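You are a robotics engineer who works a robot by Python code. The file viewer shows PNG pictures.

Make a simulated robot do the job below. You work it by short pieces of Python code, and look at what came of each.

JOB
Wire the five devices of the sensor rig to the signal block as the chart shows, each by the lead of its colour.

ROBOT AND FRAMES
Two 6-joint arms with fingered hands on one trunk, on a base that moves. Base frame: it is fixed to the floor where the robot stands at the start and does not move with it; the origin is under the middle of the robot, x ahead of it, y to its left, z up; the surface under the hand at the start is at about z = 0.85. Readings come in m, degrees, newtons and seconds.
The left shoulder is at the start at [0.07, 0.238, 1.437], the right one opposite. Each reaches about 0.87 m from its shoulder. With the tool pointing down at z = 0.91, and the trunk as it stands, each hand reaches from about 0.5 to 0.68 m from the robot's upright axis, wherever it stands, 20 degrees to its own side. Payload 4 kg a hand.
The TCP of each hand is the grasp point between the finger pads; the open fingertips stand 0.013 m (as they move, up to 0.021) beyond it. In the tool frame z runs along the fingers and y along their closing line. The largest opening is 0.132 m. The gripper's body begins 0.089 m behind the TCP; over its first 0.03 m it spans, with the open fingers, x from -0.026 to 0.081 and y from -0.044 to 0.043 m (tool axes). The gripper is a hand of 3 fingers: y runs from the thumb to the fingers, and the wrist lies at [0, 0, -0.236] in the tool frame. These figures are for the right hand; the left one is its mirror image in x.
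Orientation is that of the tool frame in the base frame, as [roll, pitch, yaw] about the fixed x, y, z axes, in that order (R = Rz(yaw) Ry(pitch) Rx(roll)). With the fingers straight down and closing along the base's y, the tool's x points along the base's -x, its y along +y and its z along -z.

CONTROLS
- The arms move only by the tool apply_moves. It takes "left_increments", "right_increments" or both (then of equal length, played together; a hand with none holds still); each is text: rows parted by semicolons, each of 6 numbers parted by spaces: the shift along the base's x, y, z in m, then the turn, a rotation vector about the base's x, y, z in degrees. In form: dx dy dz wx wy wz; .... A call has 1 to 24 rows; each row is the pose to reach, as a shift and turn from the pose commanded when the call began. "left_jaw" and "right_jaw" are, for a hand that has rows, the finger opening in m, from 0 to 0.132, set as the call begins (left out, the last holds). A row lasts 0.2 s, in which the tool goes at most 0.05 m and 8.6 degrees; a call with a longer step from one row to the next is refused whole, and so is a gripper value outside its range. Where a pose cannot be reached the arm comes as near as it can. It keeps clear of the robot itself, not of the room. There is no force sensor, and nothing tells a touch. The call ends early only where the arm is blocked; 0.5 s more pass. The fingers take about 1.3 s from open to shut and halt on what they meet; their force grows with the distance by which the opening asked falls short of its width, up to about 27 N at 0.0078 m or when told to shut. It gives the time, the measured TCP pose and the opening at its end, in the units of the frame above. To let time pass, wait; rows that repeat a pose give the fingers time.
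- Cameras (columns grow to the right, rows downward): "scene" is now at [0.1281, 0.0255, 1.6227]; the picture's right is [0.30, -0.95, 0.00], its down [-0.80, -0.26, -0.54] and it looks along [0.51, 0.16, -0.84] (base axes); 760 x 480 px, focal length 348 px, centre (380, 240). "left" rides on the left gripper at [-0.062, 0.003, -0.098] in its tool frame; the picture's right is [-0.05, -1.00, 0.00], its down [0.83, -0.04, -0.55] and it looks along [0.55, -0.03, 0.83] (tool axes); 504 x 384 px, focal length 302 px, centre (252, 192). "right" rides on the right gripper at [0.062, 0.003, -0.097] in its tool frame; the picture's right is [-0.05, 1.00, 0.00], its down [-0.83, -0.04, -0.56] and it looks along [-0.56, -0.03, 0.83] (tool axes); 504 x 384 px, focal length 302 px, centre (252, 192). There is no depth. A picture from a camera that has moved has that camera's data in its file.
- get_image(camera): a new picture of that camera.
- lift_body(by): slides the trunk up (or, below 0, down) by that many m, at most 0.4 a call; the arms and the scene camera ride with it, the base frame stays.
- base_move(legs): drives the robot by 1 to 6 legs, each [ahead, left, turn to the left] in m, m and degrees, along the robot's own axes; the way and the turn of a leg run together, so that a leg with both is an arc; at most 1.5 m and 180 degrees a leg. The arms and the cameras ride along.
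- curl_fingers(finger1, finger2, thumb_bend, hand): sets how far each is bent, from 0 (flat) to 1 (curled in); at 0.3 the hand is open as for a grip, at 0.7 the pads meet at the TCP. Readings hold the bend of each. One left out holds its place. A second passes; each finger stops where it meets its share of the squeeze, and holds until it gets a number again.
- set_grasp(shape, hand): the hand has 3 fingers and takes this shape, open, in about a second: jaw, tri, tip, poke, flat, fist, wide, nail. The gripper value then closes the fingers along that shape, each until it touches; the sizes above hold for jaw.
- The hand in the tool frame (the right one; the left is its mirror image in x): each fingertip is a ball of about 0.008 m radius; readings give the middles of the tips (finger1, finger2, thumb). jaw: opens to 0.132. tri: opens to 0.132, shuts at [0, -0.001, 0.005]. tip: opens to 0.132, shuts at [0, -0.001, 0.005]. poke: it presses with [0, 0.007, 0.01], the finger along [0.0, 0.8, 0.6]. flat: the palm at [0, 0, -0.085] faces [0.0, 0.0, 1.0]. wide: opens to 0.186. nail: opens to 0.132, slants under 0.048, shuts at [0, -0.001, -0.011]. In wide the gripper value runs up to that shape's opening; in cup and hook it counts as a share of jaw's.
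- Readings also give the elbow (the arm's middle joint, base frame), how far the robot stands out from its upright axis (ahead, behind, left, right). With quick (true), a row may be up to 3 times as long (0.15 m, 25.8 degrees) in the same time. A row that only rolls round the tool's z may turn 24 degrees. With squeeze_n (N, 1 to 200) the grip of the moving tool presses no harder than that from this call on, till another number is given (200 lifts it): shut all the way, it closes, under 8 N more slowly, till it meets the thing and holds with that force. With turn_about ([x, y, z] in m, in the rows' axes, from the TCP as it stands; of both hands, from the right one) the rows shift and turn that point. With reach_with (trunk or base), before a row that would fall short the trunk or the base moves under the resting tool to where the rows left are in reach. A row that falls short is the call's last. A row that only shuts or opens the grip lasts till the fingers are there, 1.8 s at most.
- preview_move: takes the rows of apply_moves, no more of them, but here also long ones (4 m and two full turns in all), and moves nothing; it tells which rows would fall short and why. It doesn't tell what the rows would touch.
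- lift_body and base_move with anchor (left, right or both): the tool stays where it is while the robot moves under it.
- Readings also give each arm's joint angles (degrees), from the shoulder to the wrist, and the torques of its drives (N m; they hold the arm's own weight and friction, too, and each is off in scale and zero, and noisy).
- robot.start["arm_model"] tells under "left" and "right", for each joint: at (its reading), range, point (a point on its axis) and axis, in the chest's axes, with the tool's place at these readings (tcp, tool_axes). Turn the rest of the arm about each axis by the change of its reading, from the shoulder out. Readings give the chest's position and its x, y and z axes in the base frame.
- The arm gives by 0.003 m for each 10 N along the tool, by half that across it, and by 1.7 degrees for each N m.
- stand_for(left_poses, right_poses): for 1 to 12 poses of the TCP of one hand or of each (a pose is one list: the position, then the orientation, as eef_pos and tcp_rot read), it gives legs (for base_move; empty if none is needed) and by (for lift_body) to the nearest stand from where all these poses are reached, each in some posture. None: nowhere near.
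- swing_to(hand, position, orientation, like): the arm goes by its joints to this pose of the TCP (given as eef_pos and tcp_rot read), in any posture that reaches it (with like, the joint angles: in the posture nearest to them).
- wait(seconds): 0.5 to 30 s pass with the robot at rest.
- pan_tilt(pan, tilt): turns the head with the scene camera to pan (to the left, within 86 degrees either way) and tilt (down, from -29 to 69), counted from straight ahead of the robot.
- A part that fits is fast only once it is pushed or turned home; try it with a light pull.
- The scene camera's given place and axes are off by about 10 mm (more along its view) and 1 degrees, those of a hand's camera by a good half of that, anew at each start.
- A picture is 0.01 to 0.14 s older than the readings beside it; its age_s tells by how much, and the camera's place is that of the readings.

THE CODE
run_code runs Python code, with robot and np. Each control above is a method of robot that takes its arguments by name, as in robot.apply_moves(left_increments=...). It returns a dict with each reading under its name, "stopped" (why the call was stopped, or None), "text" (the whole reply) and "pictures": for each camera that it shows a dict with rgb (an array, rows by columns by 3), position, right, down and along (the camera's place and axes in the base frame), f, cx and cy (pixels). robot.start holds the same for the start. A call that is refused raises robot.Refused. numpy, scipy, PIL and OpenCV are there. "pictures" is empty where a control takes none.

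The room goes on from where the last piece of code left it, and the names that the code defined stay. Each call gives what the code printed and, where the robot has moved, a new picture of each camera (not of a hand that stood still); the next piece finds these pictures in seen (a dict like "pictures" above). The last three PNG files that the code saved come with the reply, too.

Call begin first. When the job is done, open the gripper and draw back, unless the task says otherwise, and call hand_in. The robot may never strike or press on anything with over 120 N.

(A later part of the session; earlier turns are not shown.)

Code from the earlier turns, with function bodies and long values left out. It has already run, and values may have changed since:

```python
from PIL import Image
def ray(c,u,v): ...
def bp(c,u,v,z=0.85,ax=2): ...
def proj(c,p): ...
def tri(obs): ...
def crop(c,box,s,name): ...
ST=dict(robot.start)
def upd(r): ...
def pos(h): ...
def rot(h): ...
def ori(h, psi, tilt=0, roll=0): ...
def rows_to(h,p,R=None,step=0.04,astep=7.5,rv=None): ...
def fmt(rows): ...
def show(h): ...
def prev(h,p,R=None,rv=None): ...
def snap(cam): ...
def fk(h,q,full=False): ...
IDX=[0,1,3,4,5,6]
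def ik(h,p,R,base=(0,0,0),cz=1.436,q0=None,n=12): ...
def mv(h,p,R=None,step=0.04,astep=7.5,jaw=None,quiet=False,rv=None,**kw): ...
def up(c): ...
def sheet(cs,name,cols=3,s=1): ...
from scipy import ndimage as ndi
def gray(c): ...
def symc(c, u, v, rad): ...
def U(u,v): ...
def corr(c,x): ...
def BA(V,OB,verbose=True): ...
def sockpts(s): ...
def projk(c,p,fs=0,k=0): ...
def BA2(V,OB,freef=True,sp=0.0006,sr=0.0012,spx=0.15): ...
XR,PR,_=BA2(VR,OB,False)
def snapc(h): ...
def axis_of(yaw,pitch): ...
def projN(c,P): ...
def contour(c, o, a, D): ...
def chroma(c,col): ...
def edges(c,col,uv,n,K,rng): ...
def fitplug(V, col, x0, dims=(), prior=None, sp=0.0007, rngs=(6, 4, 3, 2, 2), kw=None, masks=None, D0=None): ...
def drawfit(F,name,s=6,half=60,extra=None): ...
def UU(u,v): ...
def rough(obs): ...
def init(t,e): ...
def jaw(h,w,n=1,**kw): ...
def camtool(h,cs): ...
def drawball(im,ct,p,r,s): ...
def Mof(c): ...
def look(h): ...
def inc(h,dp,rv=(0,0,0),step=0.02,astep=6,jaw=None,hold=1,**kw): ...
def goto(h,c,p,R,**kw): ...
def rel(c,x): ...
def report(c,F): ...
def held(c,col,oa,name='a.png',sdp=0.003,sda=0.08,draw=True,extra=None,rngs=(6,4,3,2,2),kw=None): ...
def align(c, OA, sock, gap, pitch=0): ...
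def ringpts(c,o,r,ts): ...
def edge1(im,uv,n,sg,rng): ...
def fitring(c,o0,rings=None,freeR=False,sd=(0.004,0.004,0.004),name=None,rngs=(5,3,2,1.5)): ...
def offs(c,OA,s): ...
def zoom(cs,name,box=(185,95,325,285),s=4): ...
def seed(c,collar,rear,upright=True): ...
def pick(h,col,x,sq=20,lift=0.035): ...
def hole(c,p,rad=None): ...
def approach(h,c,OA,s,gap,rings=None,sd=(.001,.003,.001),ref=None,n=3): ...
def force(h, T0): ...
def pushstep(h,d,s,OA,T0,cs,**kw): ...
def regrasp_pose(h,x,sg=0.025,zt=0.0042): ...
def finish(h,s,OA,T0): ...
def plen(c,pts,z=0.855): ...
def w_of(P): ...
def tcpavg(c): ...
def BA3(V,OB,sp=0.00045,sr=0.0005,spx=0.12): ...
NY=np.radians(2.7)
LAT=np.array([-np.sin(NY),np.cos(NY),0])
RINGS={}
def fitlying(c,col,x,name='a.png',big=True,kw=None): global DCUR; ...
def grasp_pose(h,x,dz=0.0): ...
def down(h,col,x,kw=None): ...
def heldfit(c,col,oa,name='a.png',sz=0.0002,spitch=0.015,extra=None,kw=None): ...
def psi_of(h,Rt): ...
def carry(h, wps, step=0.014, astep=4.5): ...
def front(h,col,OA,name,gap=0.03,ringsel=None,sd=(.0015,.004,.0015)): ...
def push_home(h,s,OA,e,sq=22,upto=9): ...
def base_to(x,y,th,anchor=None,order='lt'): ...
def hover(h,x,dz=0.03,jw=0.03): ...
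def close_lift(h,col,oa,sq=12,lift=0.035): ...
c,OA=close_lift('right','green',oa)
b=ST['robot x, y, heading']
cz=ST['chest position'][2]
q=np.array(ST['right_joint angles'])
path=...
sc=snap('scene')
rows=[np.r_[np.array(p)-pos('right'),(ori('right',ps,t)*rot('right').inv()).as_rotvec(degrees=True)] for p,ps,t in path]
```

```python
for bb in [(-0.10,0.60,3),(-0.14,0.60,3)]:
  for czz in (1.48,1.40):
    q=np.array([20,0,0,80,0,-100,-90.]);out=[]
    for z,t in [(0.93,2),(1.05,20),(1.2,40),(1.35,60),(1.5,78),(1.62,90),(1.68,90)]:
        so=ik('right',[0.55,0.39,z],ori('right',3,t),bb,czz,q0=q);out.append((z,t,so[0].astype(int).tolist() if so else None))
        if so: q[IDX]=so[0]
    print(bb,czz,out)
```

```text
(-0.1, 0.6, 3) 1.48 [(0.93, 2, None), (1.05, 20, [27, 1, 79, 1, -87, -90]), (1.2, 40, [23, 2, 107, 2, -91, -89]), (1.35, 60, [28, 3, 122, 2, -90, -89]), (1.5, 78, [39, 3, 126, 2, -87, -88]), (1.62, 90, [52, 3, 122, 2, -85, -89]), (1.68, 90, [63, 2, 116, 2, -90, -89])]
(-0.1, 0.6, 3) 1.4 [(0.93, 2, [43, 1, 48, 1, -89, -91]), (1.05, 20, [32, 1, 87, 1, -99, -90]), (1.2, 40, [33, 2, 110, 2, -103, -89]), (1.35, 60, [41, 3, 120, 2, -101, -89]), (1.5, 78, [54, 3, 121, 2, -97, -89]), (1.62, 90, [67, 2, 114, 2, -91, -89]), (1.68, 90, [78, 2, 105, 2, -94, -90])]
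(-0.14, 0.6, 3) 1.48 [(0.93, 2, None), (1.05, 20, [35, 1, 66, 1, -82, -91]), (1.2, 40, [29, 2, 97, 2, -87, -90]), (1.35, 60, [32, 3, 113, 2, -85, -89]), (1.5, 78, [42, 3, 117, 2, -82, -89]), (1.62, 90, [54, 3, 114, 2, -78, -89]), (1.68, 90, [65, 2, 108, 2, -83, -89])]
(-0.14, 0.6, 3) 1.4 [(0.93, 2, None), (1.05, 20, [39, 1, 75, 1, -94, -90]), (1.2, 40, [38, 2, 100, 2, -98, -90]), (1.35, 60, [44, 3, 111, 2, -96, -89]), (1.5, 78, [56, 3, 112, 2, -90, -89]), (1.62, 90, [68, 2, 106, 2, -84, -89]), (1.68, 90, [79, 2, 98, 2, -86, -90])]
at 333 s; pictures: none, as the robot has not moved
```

```python
r=upd(robot.lift_body(by=-0.07,anchor='right'))
carry('right',[(0.54,0.39,0.95,32)])
base_to(-0.09,0.62,3,anchor='right');show('right')
def mvs(h,p,R,step=0.018,astep=4):
    r=mv(h,p,R,step=step,astep=astep);return ST[h+'_opening']>0.008
if mvs('right',[0.535,0.40,1.05],ori('right',3,20)): mvs('right',[0.53,0.41,1.2],ori('right',3,42))
```

```text
[0.541 0.39  0.95 ] 2 0.0101 [-9.7, 58.8, 0.0, 93.8, 58.2, -79.7, -63.1]
base [-0.0915, 0.6212, 3.1] None []
right t 345.9 pos [0.5406 0.3917 0.9484] rot [179.4, 2.3, -178.5] open 0.0104 q [36.9, 3.0, 0.0, 60.6, 3.0, -95.1, -90.0]
right t 348.4 pos [0.5356 0.4005 1.0507] rot [180.0, 19.8, -177.1] open 0.0104 q [26.7, 3.0, 0.0, 93.9, 3.1, -100.7, -89.6]
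right t 350.7 pos [0.528  0.41   1.1996] rot [179.8, 42.2, -177.2] open 0.0104 q [25.7, 2.3, 0.0, 118.9, 2.6, -102.3, -88.7]
at 351 s; pictures: scene, right, left
```

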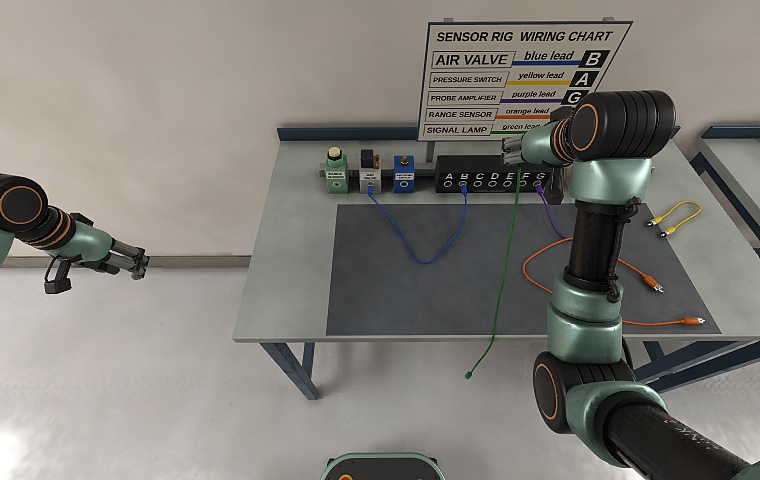

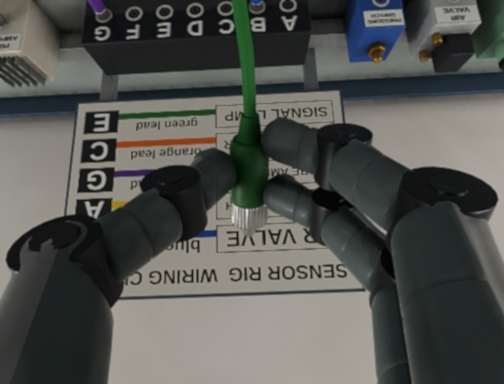

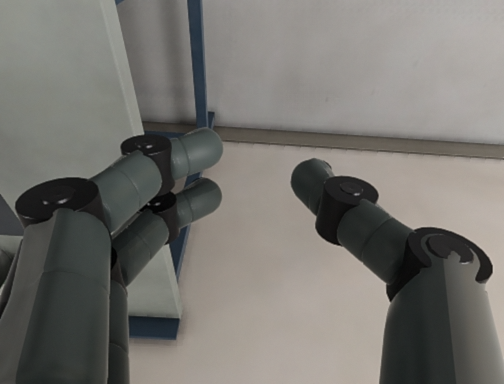

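```python
base_to(-0.16,0.81,3);show('right')
X,Y=0.46,pos('right')[1]
ok=mvs('right',[X,Y,1.35],ori('right',3,62)) and mvs('right',[X,Y,1.48],ori('right',3,78)) and mvs('right',[X,Y,1.63],ori('right',3,90),step=0.008)
upd(robot.wait(seconds=3))
```

```text
base [-0.1576, 0.8134, 2.9] None []
right t 354.3 pos [0.4593 0.5992 1.1992] rot [-179.9, 42.1, -176.9] open 0.0104 q [25.7, 2.4, 0.0, 118.8, 2.4, -102.1, -88.9]
right t 356.6 pos [0.46   0.5998 1.352 ] rot [180.0, 62.0, -177.0] open 0.0104 q [35.0, 2.7, 0.0, 129.1, 2.7, -101.9, -88.2]
right t 358.7 pos [0.4608 0.5982 1.4778] rot [179.9, 78.2, -177.0] open 0.0104 q [46.7, 3.5, 0.0, 130.2, 3.1, -98.7, -87.6]
right t 363.2 pos [0.4601 0.5999 1.6301] rot [-166.3, 89.8, -163.2] open 0.0105 q [67.2, 2.3, 0.0, 120.4, 2.3, -97.6, -88.8]
at 366 s; pictures: scene, right, left
```

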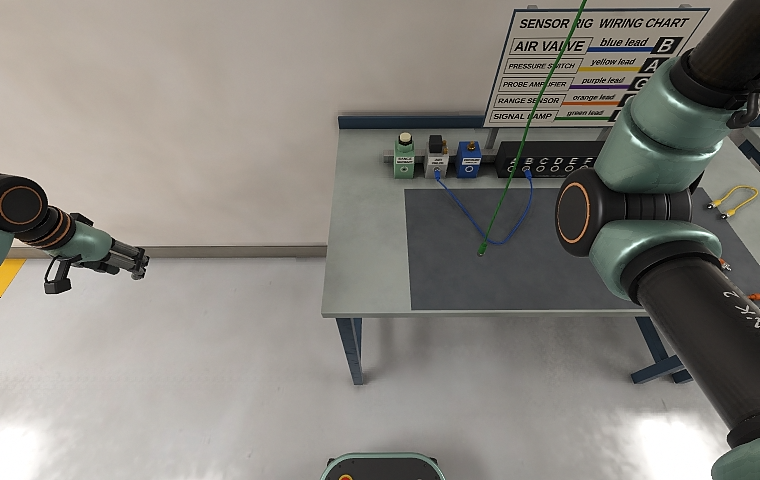

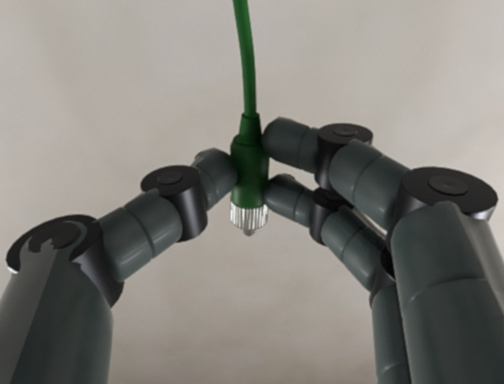

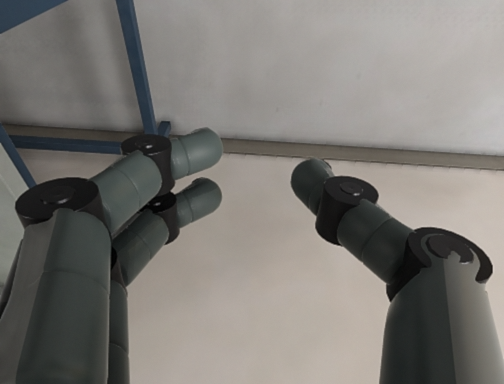

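```python
def tilt_for(z): return float(np.interp(z,[0.93,1.05,1.2,1.35,1.48,1.62],[2,20,42,62,78,90]))
def lay(z): 
    return mvs('right',[0.46,pos('right')[1],z],ori('right',3,tilt_for(z)),step=0.012)
lay(1.555)
fr=[snap('scene')]
for z in (1.51,1.45,1.39,1.32):
    upd(robot.base_move(legs=[[-0.0035,-0.07,0]]))
    if not lay(z): break
    fr.append(snap('scene'))
Image.fromarray(np.hstack([k['rgb'][100:330,280:600] for k in fr])).save('a.png')
```

```text
right t 371.9 pos [0.4591 0.5989 1.5555] rot [179.9, 84.4, -177.5] open 0.0104 q [56.8, 2.2, 0.0, 126.6, 1.7, -98.8, -88.6]
SHORT by 0.0061 ["right joints allow a turn about the tool's z of: [260.0, -80.0]", 'trunk travel left (down, up): [-0.858, 0.082]', 'robot x, y, heading: [-0.1544, 0.7429, 3.2]']
right t 375.2 pos [0.4608 0.5309 1.5091] rot [-178.1, 80.4, -175.1] open 0.0104 q [51.0, 2.7, 0.0, 128.9, 2.5, -99.3, -88.6]
right t 379.5 pos [0.4606 0.4581 1.4514] rot [-179.7, 74.2, -176.8] open 0.0104 q [44.7, 3.3, 0.0, 130.2, 3.1, -100.5, -87.9]
right t 383.3 pos [0.4601 0.3877 1.3898] rot [-179.2, 66.9, -176.4] open 0.0104 q [38.4, 3.3, 0.0, 130.3, 3.0, -101.7, -88.2]
SHORT by 0.0046 ["right joints allow a turn about the tool's z of: [260.0, -80.0]", 'trunk travel left (down, up): [-0.858, 0.082]', 'robot x, y, heading: [-0.154, 0.53, 2.6]']
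right t 387.0 pos [0.4597 0.318  1.3188] rot [-179.8, 57.7, -176.9] open 0.0104 q [32.7, 2.8, 0.0, 127.7, 2.7, -102.5, -88.3]
at 387 s; pictures: scene, right, left, a.png
```

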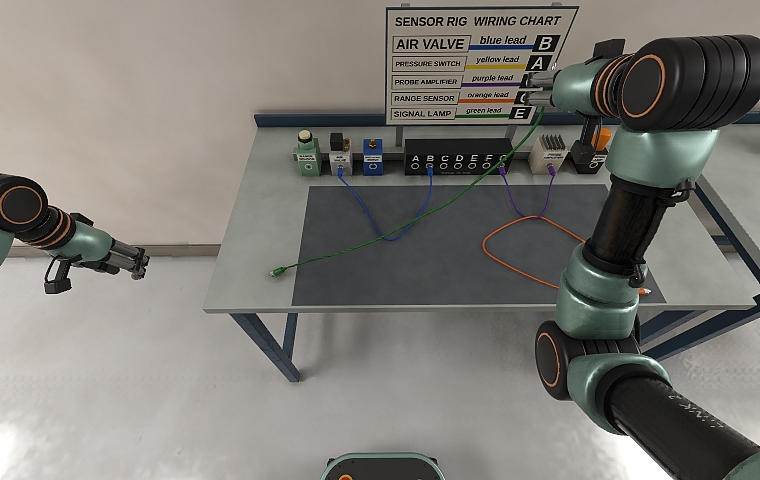

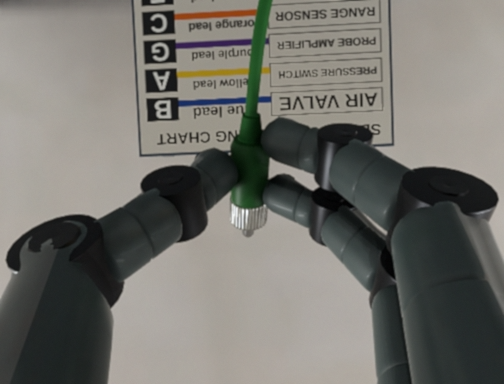

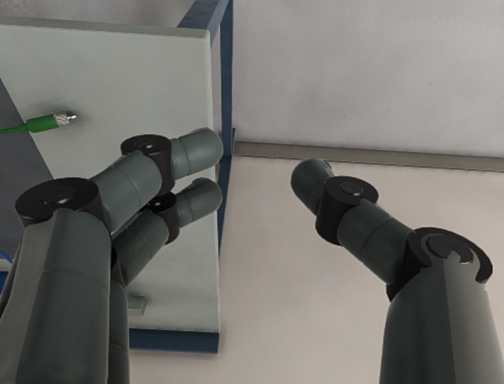

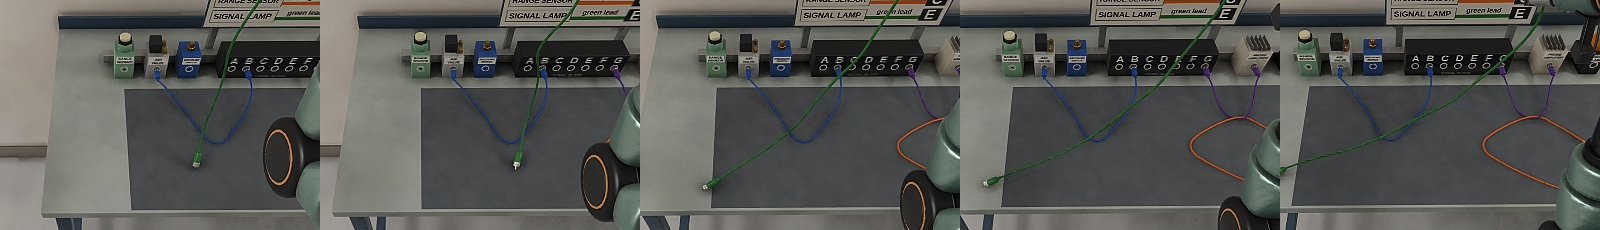

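```python
fr=[]
for dy,z,X in ((-0.13,1.21,0.47),(-0.13,1.08,0.48),(-0.11,0.98,0.49)):
    upd(robot.base_move(legs=[[-0.006,dy,0]]))
    if not mvs('right',[X,pos('right')[1],z],ori('right',3,tilt_for(z)),step=0.012): break
    fr.append(snap('scene'))
Image.fromarray(np.hstack([k['rgb'][100:330,120:700] for k in fr])).save('a.png');print(ST['robot x, y, heading'])
```

```text
right t 395.8 pos [0.4705 0.1898 1.209 ] rot [-179.8, 43.2, -176.9] open 0.0104 q [27.2, 2.0, 0.0, 117.6, 2.0, -101.5, -89.2]
right t 400.4 pos [0.4794 0.059  1.0817] rot [-179.7, 24.5, -177.0] open 0.0105 q [27.8, 1.4, 0.0, 96.9, 1.4, -100.1, -90.1]
right t 404.8 pos [ 0.4893 -0.0497  0.9793] rot [-179.7, 9.4, -176.8] open 0.0095 q [35.4, 0.9, 0.0, 68.4, 0.6, -94.2, -90.7]
[-0.1552, 0.1661, 3.0]
at 405 s; pictures: scene, right, left, a.png
```

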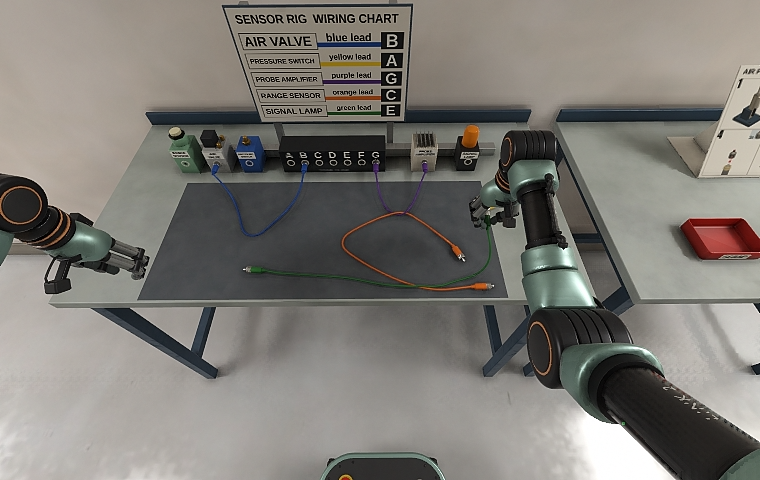

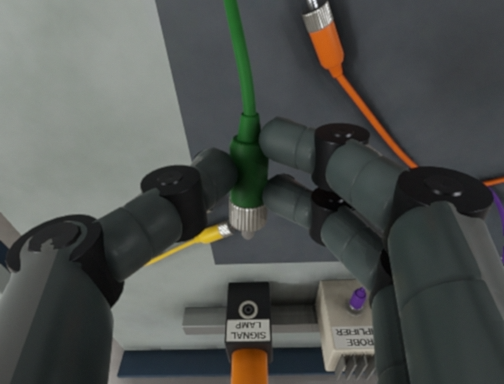

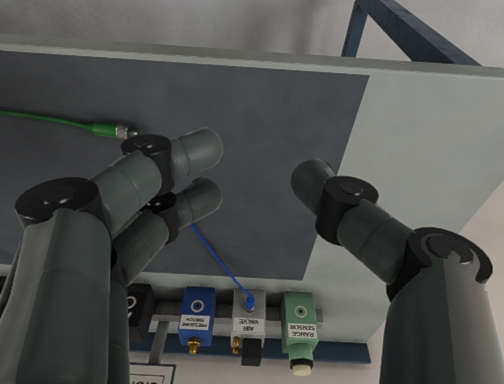

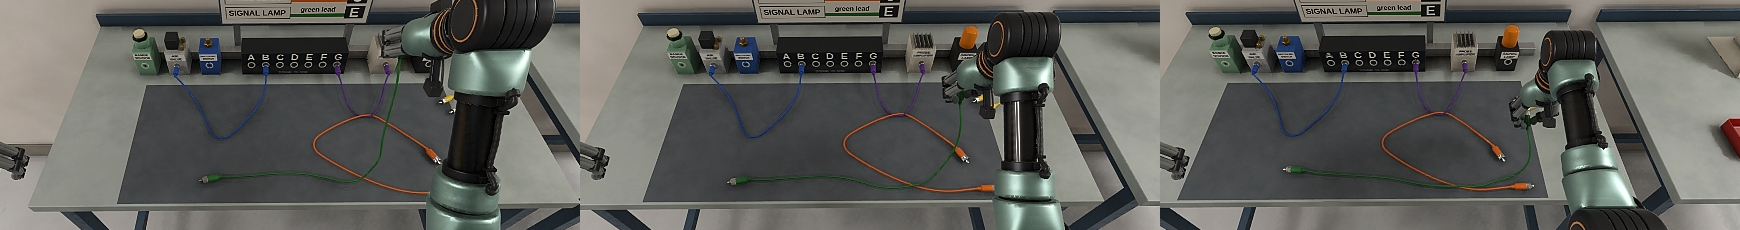

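```python
mvs('right',[0.49,-0.05,1.06],ori('right',3,10))
upd(robot.base_move(legs=[[0.15,0,0]]));show('right')
mvs('right',[0.65,-0.055,0.96],ori('right',4,2))
base_to(0.155,0.19,3,anchor='right');show('right')
mvs('right',[0.69,-0.06,0.90],ori('right',5,2))
c=look('right');OA=heldfit(c,'green',OA,'a.png')
```

```text
right t 406.3 pos [ 0.4899 -0.0494  1.0609] rot [179.8, 9.5, -176.9] open 0.0095 q [39.3, 1.3, 0.0, 76.7, 1.5, -106.4, -90.5]
right t 408.6 pos [ 0.6408 -0.043   1.0599] rot [180.0, 10.1, -176.9] open 0.0095 q [38.9, 1.3, 0.0, 77.4, 1.4, -106.2, -90.5]
right t 411.0 pos [ 0.6494 -0.0542  0.9609] rot [180.0, 1.8, -176.1] open 0.011 q [44.6, 2.1, 0.0, 49.6, 1.6, -92.3, -92.5]
base [0.1567, 0.1901, 2.9] None []
right t 415.2 pos [ 0.6492 -0.0539  0.9617] rot [180.0, 1.8, -176.1] open 0.0099 q [12.2, 6.0, 0.0, 100.0, 6.3, -110.2, -90.0]
right t 416.6 pos [ 0.6912 -0.0606  0.8994] rot [-180.0, 1.9, -175.0] open 0.0098 q [17.5, 5.6, 0.0, 81.3, 5.5, -96.8, -92.9]
in tool mm [-27.6   -2.29   6.95] axis [-0.996 -0.084  0.014] | world [ 0.7192 -0.0603  0.8935] [0.01 1.11] sd [0.26 0.09 0.2 ] [0.15 0.85] cost 0.22
at 417 s; pictures: scene, right, left, a.png
```

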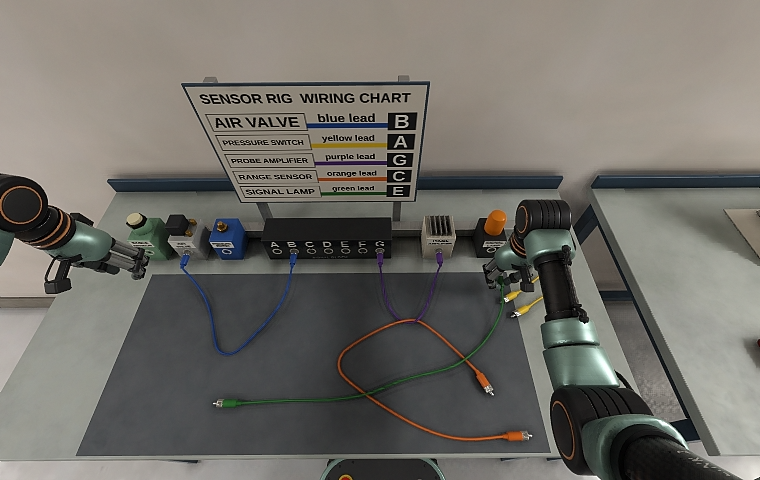

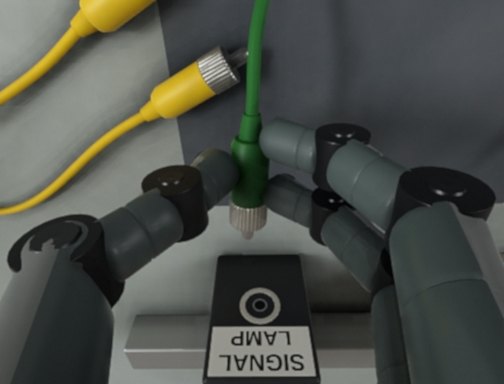

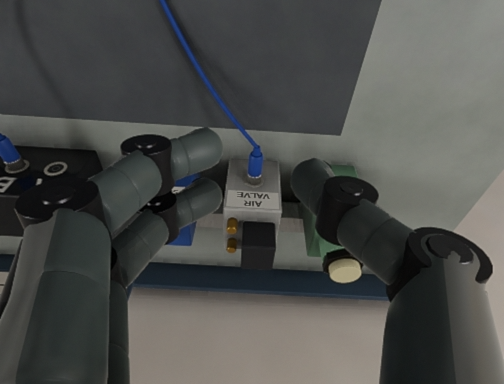

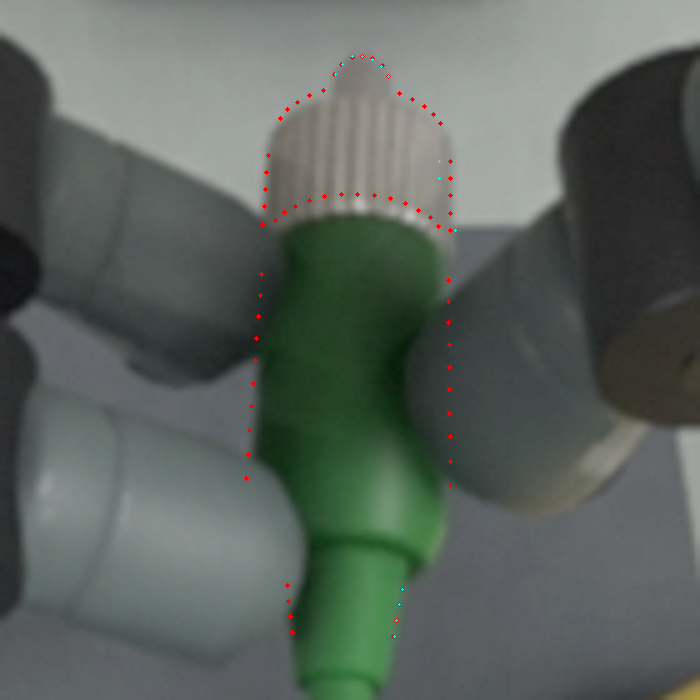

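```python
OA=(np.array([-0.02545,-0.00154,0.00687]),np.array([-0.998,-0.055,0.014]))
x,sd,co=fitring(c,bp(c,260,305,0.8908),RINGS['right'][:2],sd=(.003,)*3);print(x[:3],sd*1e3,co);PR['lamp']=x[:3].copy()
c,OA,s=front('right','green',OA,'lamp',gap=0.022)
```

```text
[ 0.7831 -0.0521  0.8912] [0.2543 0.0267 0.1676] 0.1230646471104664
in tool mm [-27.2   -2.3    6.76] axis [-0.996 -0.089 -0.015] | world [ 0.7613 -0.0531  0.8928] [1.03 1.9 ] sd [0.2  0.07 0.2 ] [0.13 0.6 ] cost 0.73
socket [ 0.7829 -0.0519  0.8912] [-0.1771  0.2031  0.0208] [0.1757 0.0217 0.1623] 0.21
gap collar 21.70  hole is left 0.38 up -1.84 of pin; yaw err -1.7 pitch 1.9
at 418 s; pictures: scene, right, a.png, b.png
```

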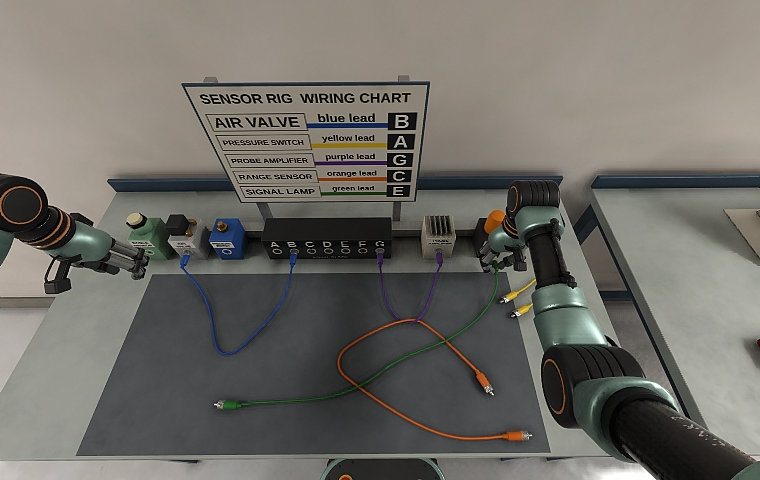

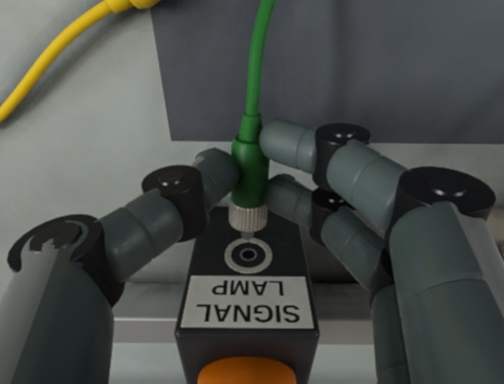

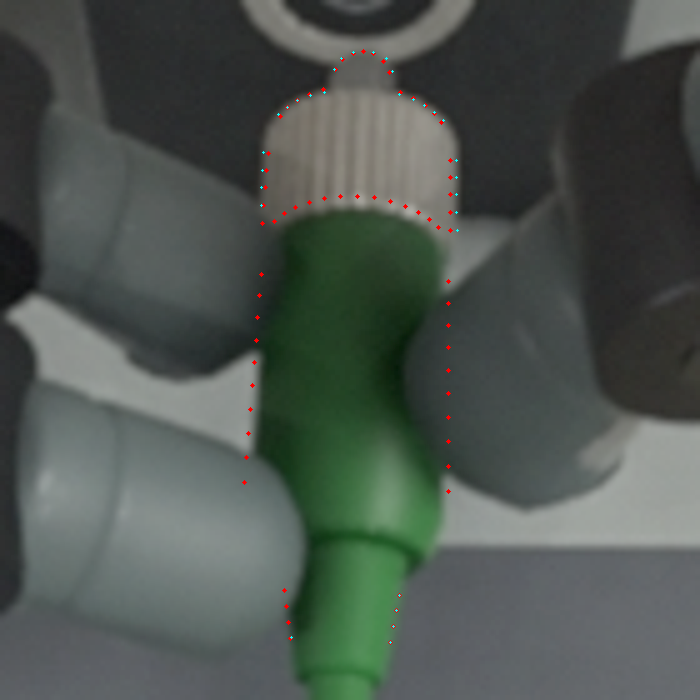

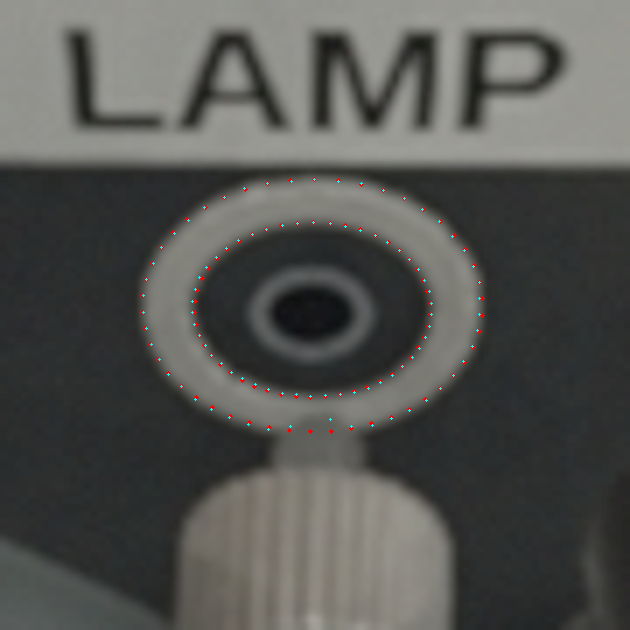

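```python
cG=c
for p0 in (4,8,12):
    a=axis_of(NY-np.radians(1.7),np.radians(p0));ctr=c['tcp']+c['Rt'].apply([0,0,0.006]);x=np.r_[ctr+a*0.0255-LAT*0.0002,NY-np.radians(1.7),np.radians(p0)]
    F=fitplug([c],'green',x,prior=(x,np.array([.003,.003,.002,.1,.15])),kw=dict(bs=0.3),rngs=(8,6,4,3,2,2));report(c,F)
    o,at=rel(c,F['x']);print('   centre',(o-at*0.025)*1e3)
drawfit(F,'a.png',6,75)
```

```text
in tool mm [-26.32  -2.33   5.  ] axis [-0.979 -0.094 -0.182] | world [ 0.7604 -0.0532  0.8945] [ 0.6  11.52] sd [0.54 0.06 0.56] [0.16 0.75] cost 0.42
   centre [-1.8508  0.0297  9.545 ]
in tool mm [-26.11  -2.32   4.77] axis [-0.979 -0.095 -0.182] | world [ 0.7601 -0.0532  0.8948] [ 0.55 11.54] sd [0.54 0.06 0.57] [0.16 0.74] cost 0.43
   centre [-1.6421  0.0607  9.3207]
in tool mm [-25.88  -2.31   4.52] axis [-0.978 -0.096 -0.183] | world [ 0.7599 -0.0532  0.895 ] [ 0.51 11.56] sd [0.54 0.06 0.56] [0.16 0.74] cost 0.46
   centre [-1.4227  0.0934  9.0847]
at 418 s; pictures: a.png
```

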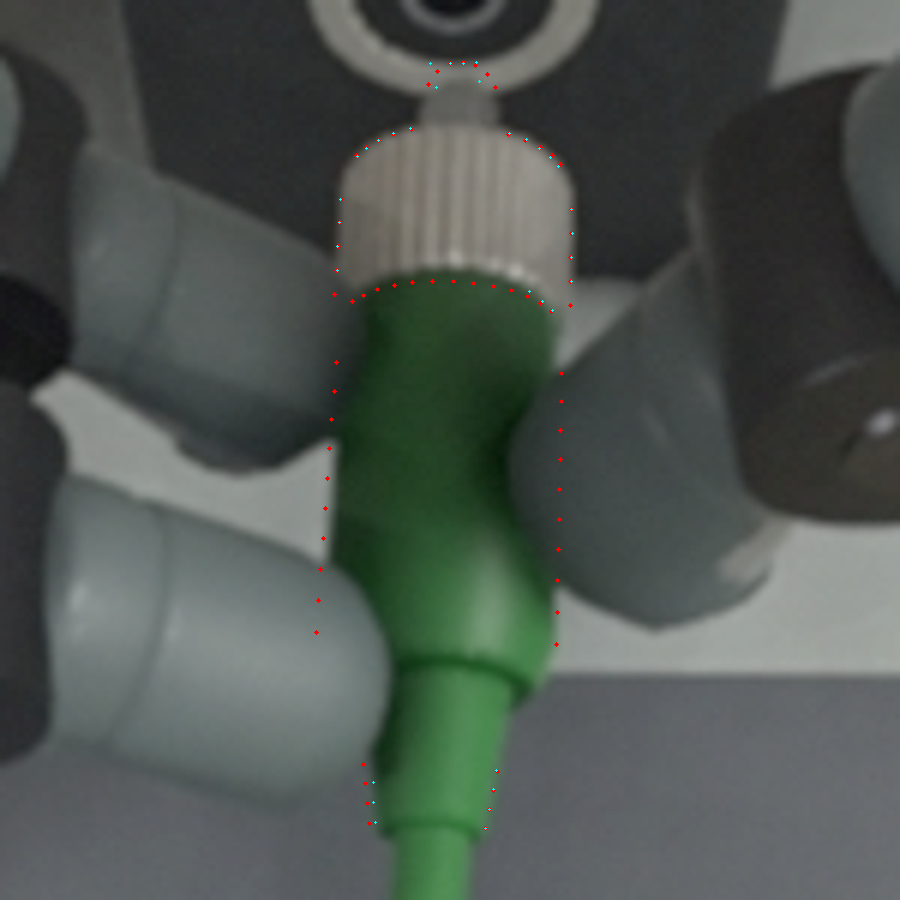

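```python
mvs('right',[0.675,-0.01,0.895],ori('right',-8,2.5))
c=look('right');T0=np.array(ST['right_joint torques'])
inc('right',[0,0,0.868-c['tcp'][2]],step=0.006);print(force('right',T0))
jaw('right',0.03,n=5)
inc('right',[0,0,0.025],step=0.007)
c=look('right');sheet([c],'a.png',1,2)
```

```text
right t 420.3 pos [ 0.6745 -0.0102  0.8931] rot [179.6, 2.5, 172.0] open 0.0096 q [14.3, -1.9, 0.0, 85.0, -1.9, -96.6, -79.2]
[ 0.3 -0.  -0.4]
open 0.0288 [0.61, 0.61, 0.61] [[0.0121, 0.023, 0.0062], [-0.0123, 0.0227, 0.0048], [0.0003, -0.024, 0.0038]] None
at 425 s; pictures: scene, right, a.png
```

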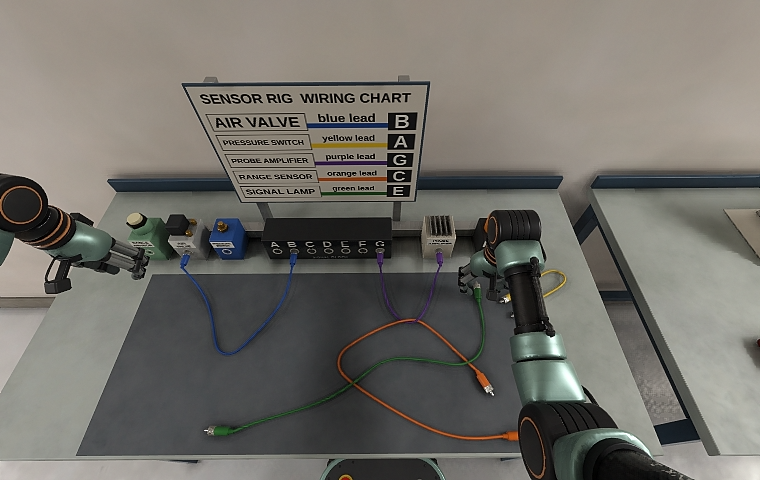

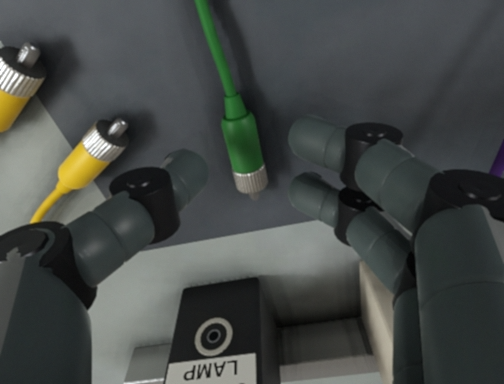

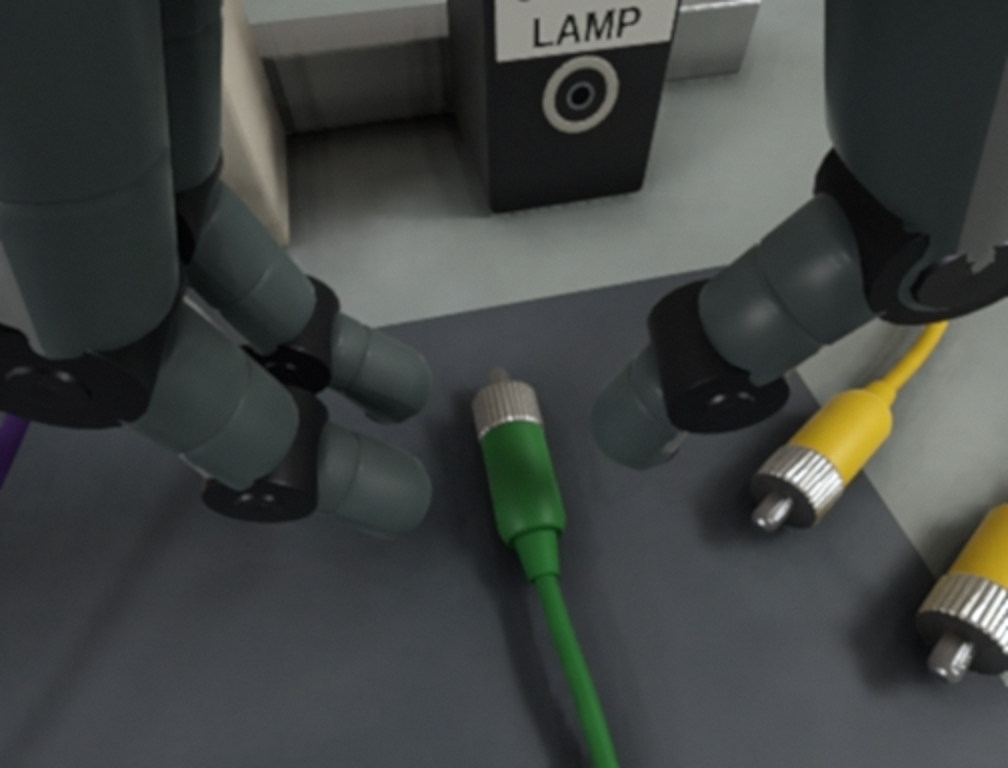

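```python
def edges(c,col,uv,n,K,rng):
    ch=ndi.gaussian_filter(chroma(c,col),0.6)*(1.6 if col=='green' else 1);g=ndi.gaussian_filter(gray(c),0.6)
    ts=np.arange(-rng-1,rng+1.01,0.25);out=[];W=[]
    for p,nn,k in zip(uv,n,K):
        im=ch if k in('bs','rs','cb') else g
        tt=np.array([-nn[1],nn[0]])
        pr=np.mean([ndi.map_coordinates(im,[(p[1]-.5+nn[1]*ts+tt[1]*q),(p[0]-.5+nn[0]*ts+tt[0]*q)],order=1,mode='nearest') for q in(-.7,0,.7)],0)
        if k=='cb' and col=='green': pr=-np.mean([ndi.map_coordinates(g,[(p[1]-.5+nn[1]*ts+tt[1]*q),(p[0]-.5+nn[0]*ts+tt[0]*q)],order=1,mode='nearest') for q in(-.7,0,.7)],0)
        d=-(pr[4:]-pr[:-4]);t2=ts[2:-2]
        if k=='pin': d=np.abs(d)
        dd=d*np.exp(-.5*(t2/(rng*1.0))**2);i=int(np.argmax(dd))
        lo,hi=max(i-5,0),min(i+6,len(d));w=np.clip(d[lo:hi]-.6*d[i],0,None)
        t=(w@t2[lo:hi])/w.sum() if w.sum()>0 else 0
        out.append(p+nn*t);W.append(np.clip((d[i]-2)/6,0,1) if 1<i<len(d)-2 else 0)
    return np.array(out),np.array(W)
x=fitlying(c,'green',seed(c,(505/2,405/2),(539/2,555/2)))
c,x,oa=down('right','green',x)
c,OA=close_lift('right','green',oa)
```

```text
in tool mm [-26.03  -0.4   34.46] axis [-0.99   0.139  0.02 ] | world [ 0.7015 -0.0144  0.8594] [0.14 1.4 ] sd [0.14 0.06 0.19] [0.11 0.27] cost 0.06
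   radii 7.54 7.95
in tool mm [-24.23   0.4   22.36] axis [-1.     0.003  0.017] | world [ 0.7023 -0.0135  0.8594] [0.28 1.31] sd [0.14 0.05 0.19] [0.1  0.27] cost 0.09
   radii 7.46 8.0
in tool mm [-24.54  -0.44   6.71] axis [-1.     0.004  0.023] | world [ 0.7007 -0.0138  0.8594] [0.15 1.39] sd [0.16 0.04 0.18] [0.09 0.27] cost 0.11
   radii 7.48 7.93
   d [-0.4 -0.  -0.4] F [ 0.9  0.2 -2. ] z 0.8649
open 0.0107 [0.68, 0.68, 0.66] [[0.0123, 0.0119, 0.0047], [-0.0115, 0.0117, 0.0051], [0.0, -0.0141, 0.0044]] None
settled 0.0105 [[0.0123, 0.0119, 0.0047], [-0.0115, 0.0129, 0.0046], [0.0, -0.0141, 0.0044]]
in tool mm [-25.09  -1.41   6.79] axis [-1.    -0.014  0.026] | world [ 0.7012 -0.015   0.8591] [-0.84  1.2 ] sd [0.2  0.06 0.17] [0.1  0.49] cost 0.09
in tool mm [-24.77  -1.4    7.  ] axis [-0.999 -0.015  0.046] | world [ 0.7013 -0.0148  0.8945] [-0.93  0.09] sd [0.19 0.06 0.19] [0.12 0.31] cost 0.41
opening 0.0103 [[0.0123, 0.0119, 0.0047], [-0.0115, 0.0129, 0.0046], [0.0, -0.0141, 0.0044]]
at 430 s; pictures: scene, right, a.png, b.png, c.png
```

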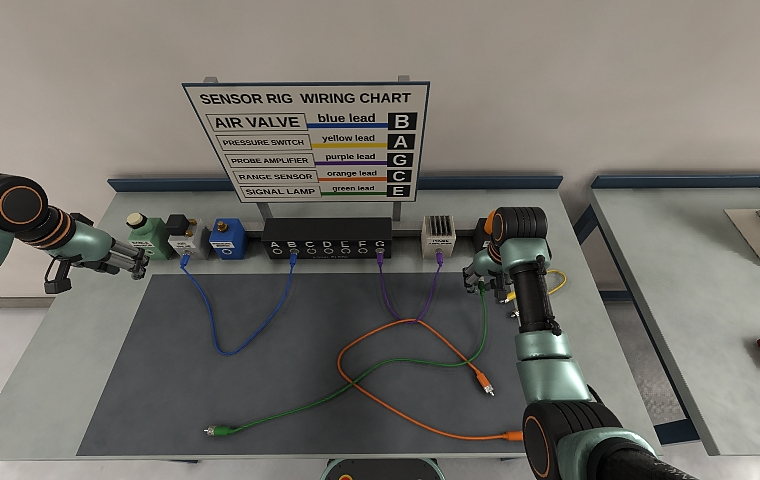

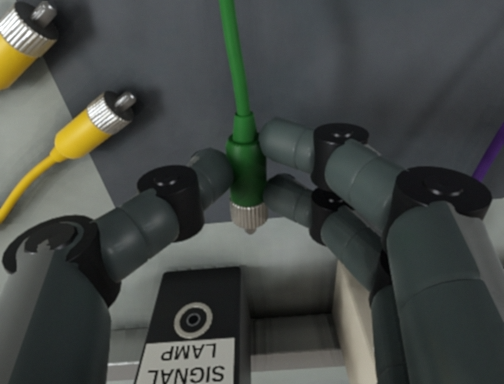

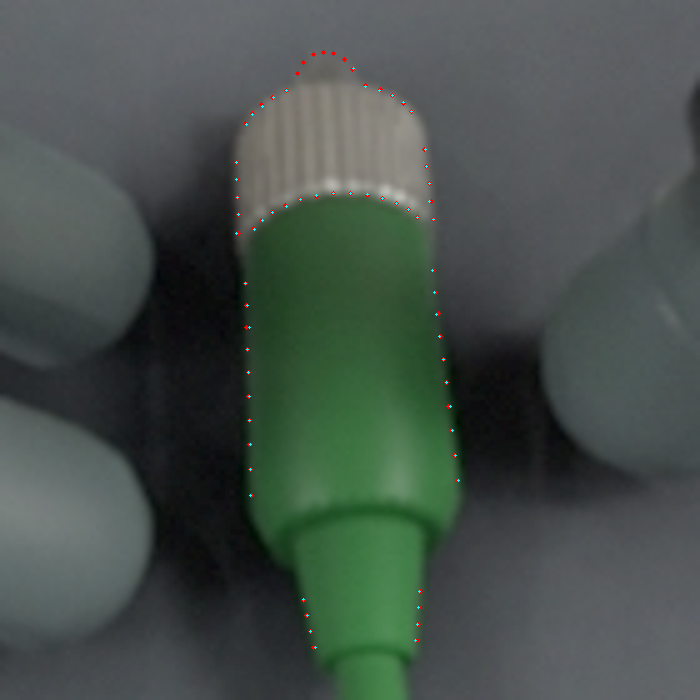

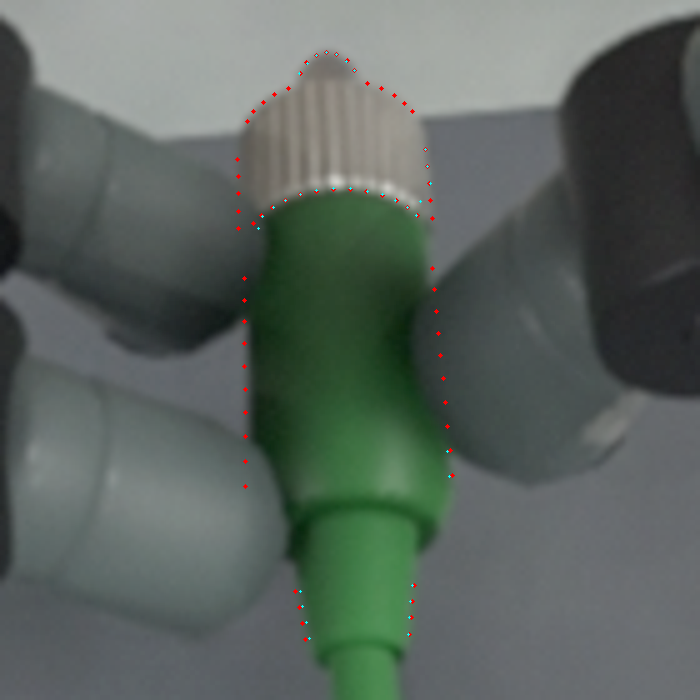

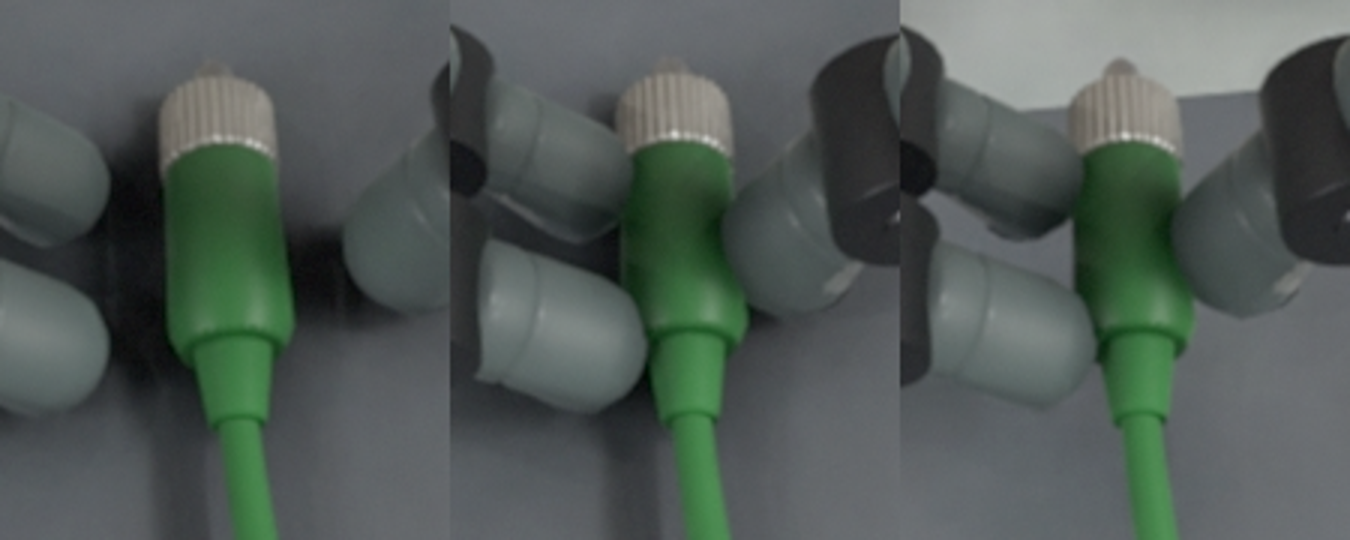

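```python
OA=(np.array([-0.0251,-0.0014,0.0068]),np.array([-1,-0.015,0.024]))
c,OA,s=front('right','green',OA,'lamp',gap=0.025)
c,s,e=approach('right',c,OA,s,0.0145,RINGS['right'][:2],(.001,.003,.001));show('right')
if abs(e[1])<0.0009 and abs(e[2])<0.0009:
    ok,T0=push_home('right',s,OA,e);print(ok)
```

```text
in tool mm [-25.07  -1.48   6.88] axis [-0.999 -0.019  0.026] | world [ 0.759  -0.0523  0.8904] [ 2.77 -0.05] sd [0.18 0.05 0.18] [0.11 0.31] cost 0.30
socket [ 0.7831 -0.0526  0.8906] [ 0.007  -0.4833 -0.5433] [0.1733 0.0212 0.1565] 0.19
gap collar 24.08  hole is left -1.42 up 0.19 of pin; yaw err 0.1 pitch -0.1
[ 0.7822 -0.053   0.8905] 0.36 gap collar 14.52  hole is left 0.09 up 0.20 of pin; yaw err 0.1 pitch -0.1
right t 433.8 pos [ 0.7432 -0.0543  0.897 ] rot [178.9, 1.3, -176.2] open 0.0103 q [28.6, 4.7, 0.0, 64.6, 5.4, -91.8, -93.1]
F [ 3.1 -0.1 -0.6] open 0.0108 gap collar 7.62  hole is left -0.46 up 0.25 of pin; yaw err 0.1 pitch -0.2
F [ 6.7 -0.2 -0.7] open 0.0107 gap collar 4.57  hole is left -0.30 up 1.09 of pin; yaw err 0.1 pitch -0.5
F [10.7 -0.4 -1.3] open 0.0107 gap collar 3.50  hole is left -1.15 up 1.38 of pin; yaw err 0.1 pitch -0.6
F [13.6 -0.1 -1.7] open 0.0107 gap collar 3.46  hole is left -0.04 up 1.61 of pin; yaw err 0.2 pitch -0.7
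F [13.9  0.1 -2.2] open 0.0108 gap collar -0.37  hole is left -0.84 up 1.82 of pin; yaw err 0.1 pitch -0.7
True
at 441 s; pictures: scene, right, b.png, a.png
```

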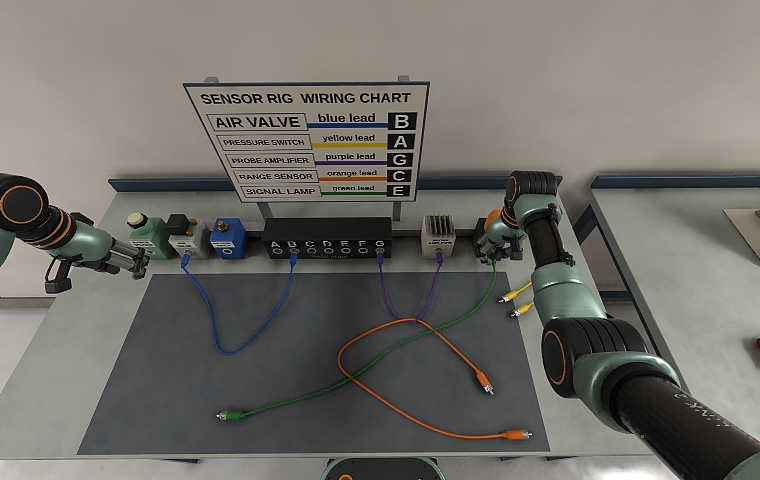

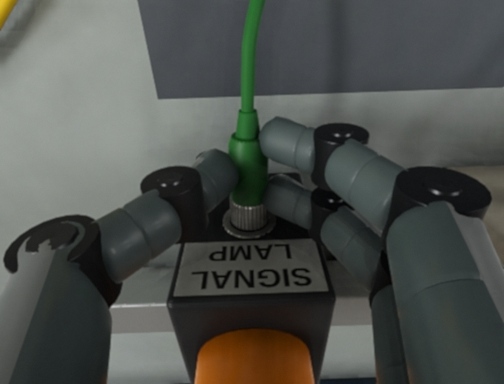

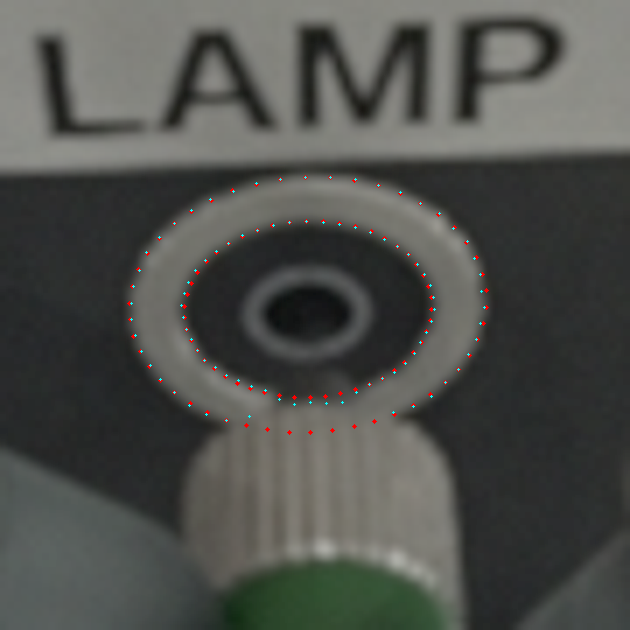

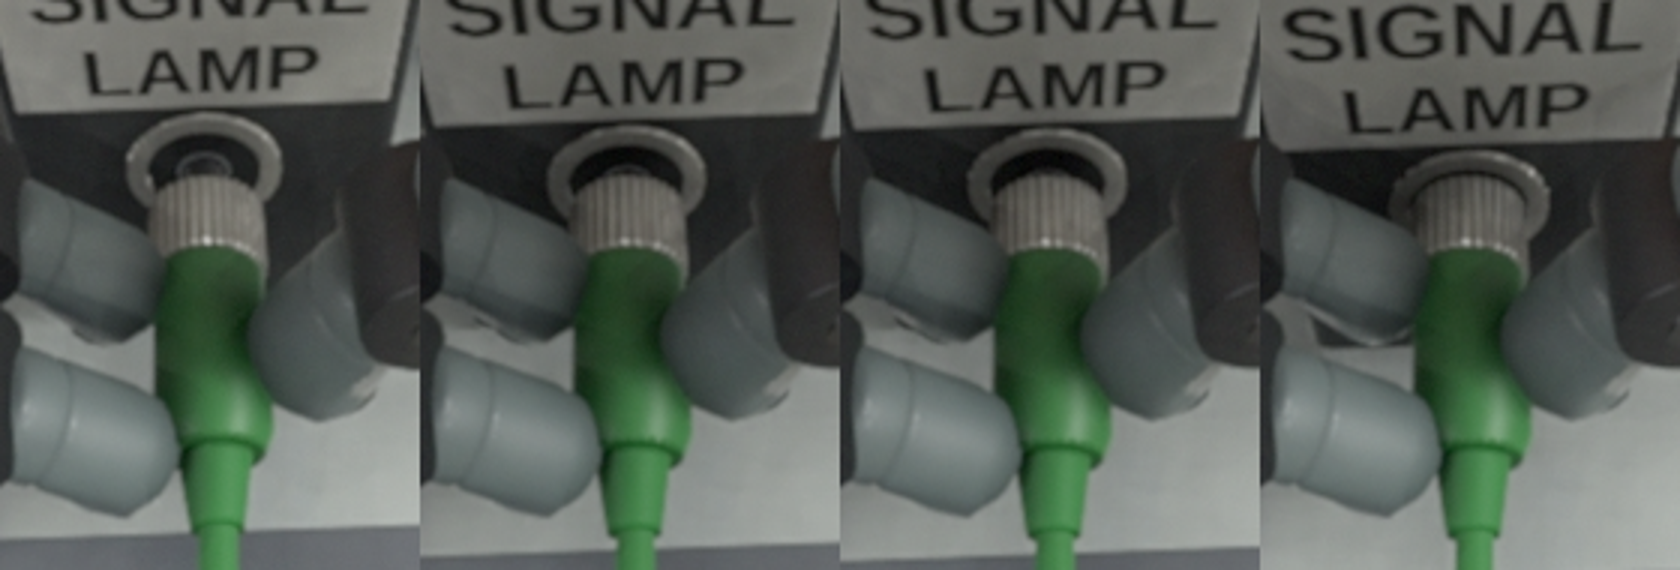

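```python
c=finish('right',s,OA,T0)
```

```text
F [12.5  0.1 -1.8] open 0.0108 gap collar -0.92  hole is left -1.32 up 1.54 of pin; yaw err 0.1 pitch -0.7
F [ 3.8  0.1 -0.1] open 0.0108 gap collar -0.92  hole is left -1.02 up 0.99 of pin; yaw err 0.2 pitch -0.2
F [-2.3 -0.4  0.2] open 0.0097 gap collar 0.15  hole is left -0.40 up -1.50 of pin; yaw err 0.1 pitch -0.0
open 0.0278 [0.62, 0.61, 0.62] [[0.0121, 0.0223, 0.0051], [-0.0116, 0.0223, 0.0048], [0.0003, -0.0234, 0.0037]] None
at 452 s; pictures: scene, right, a.png
```

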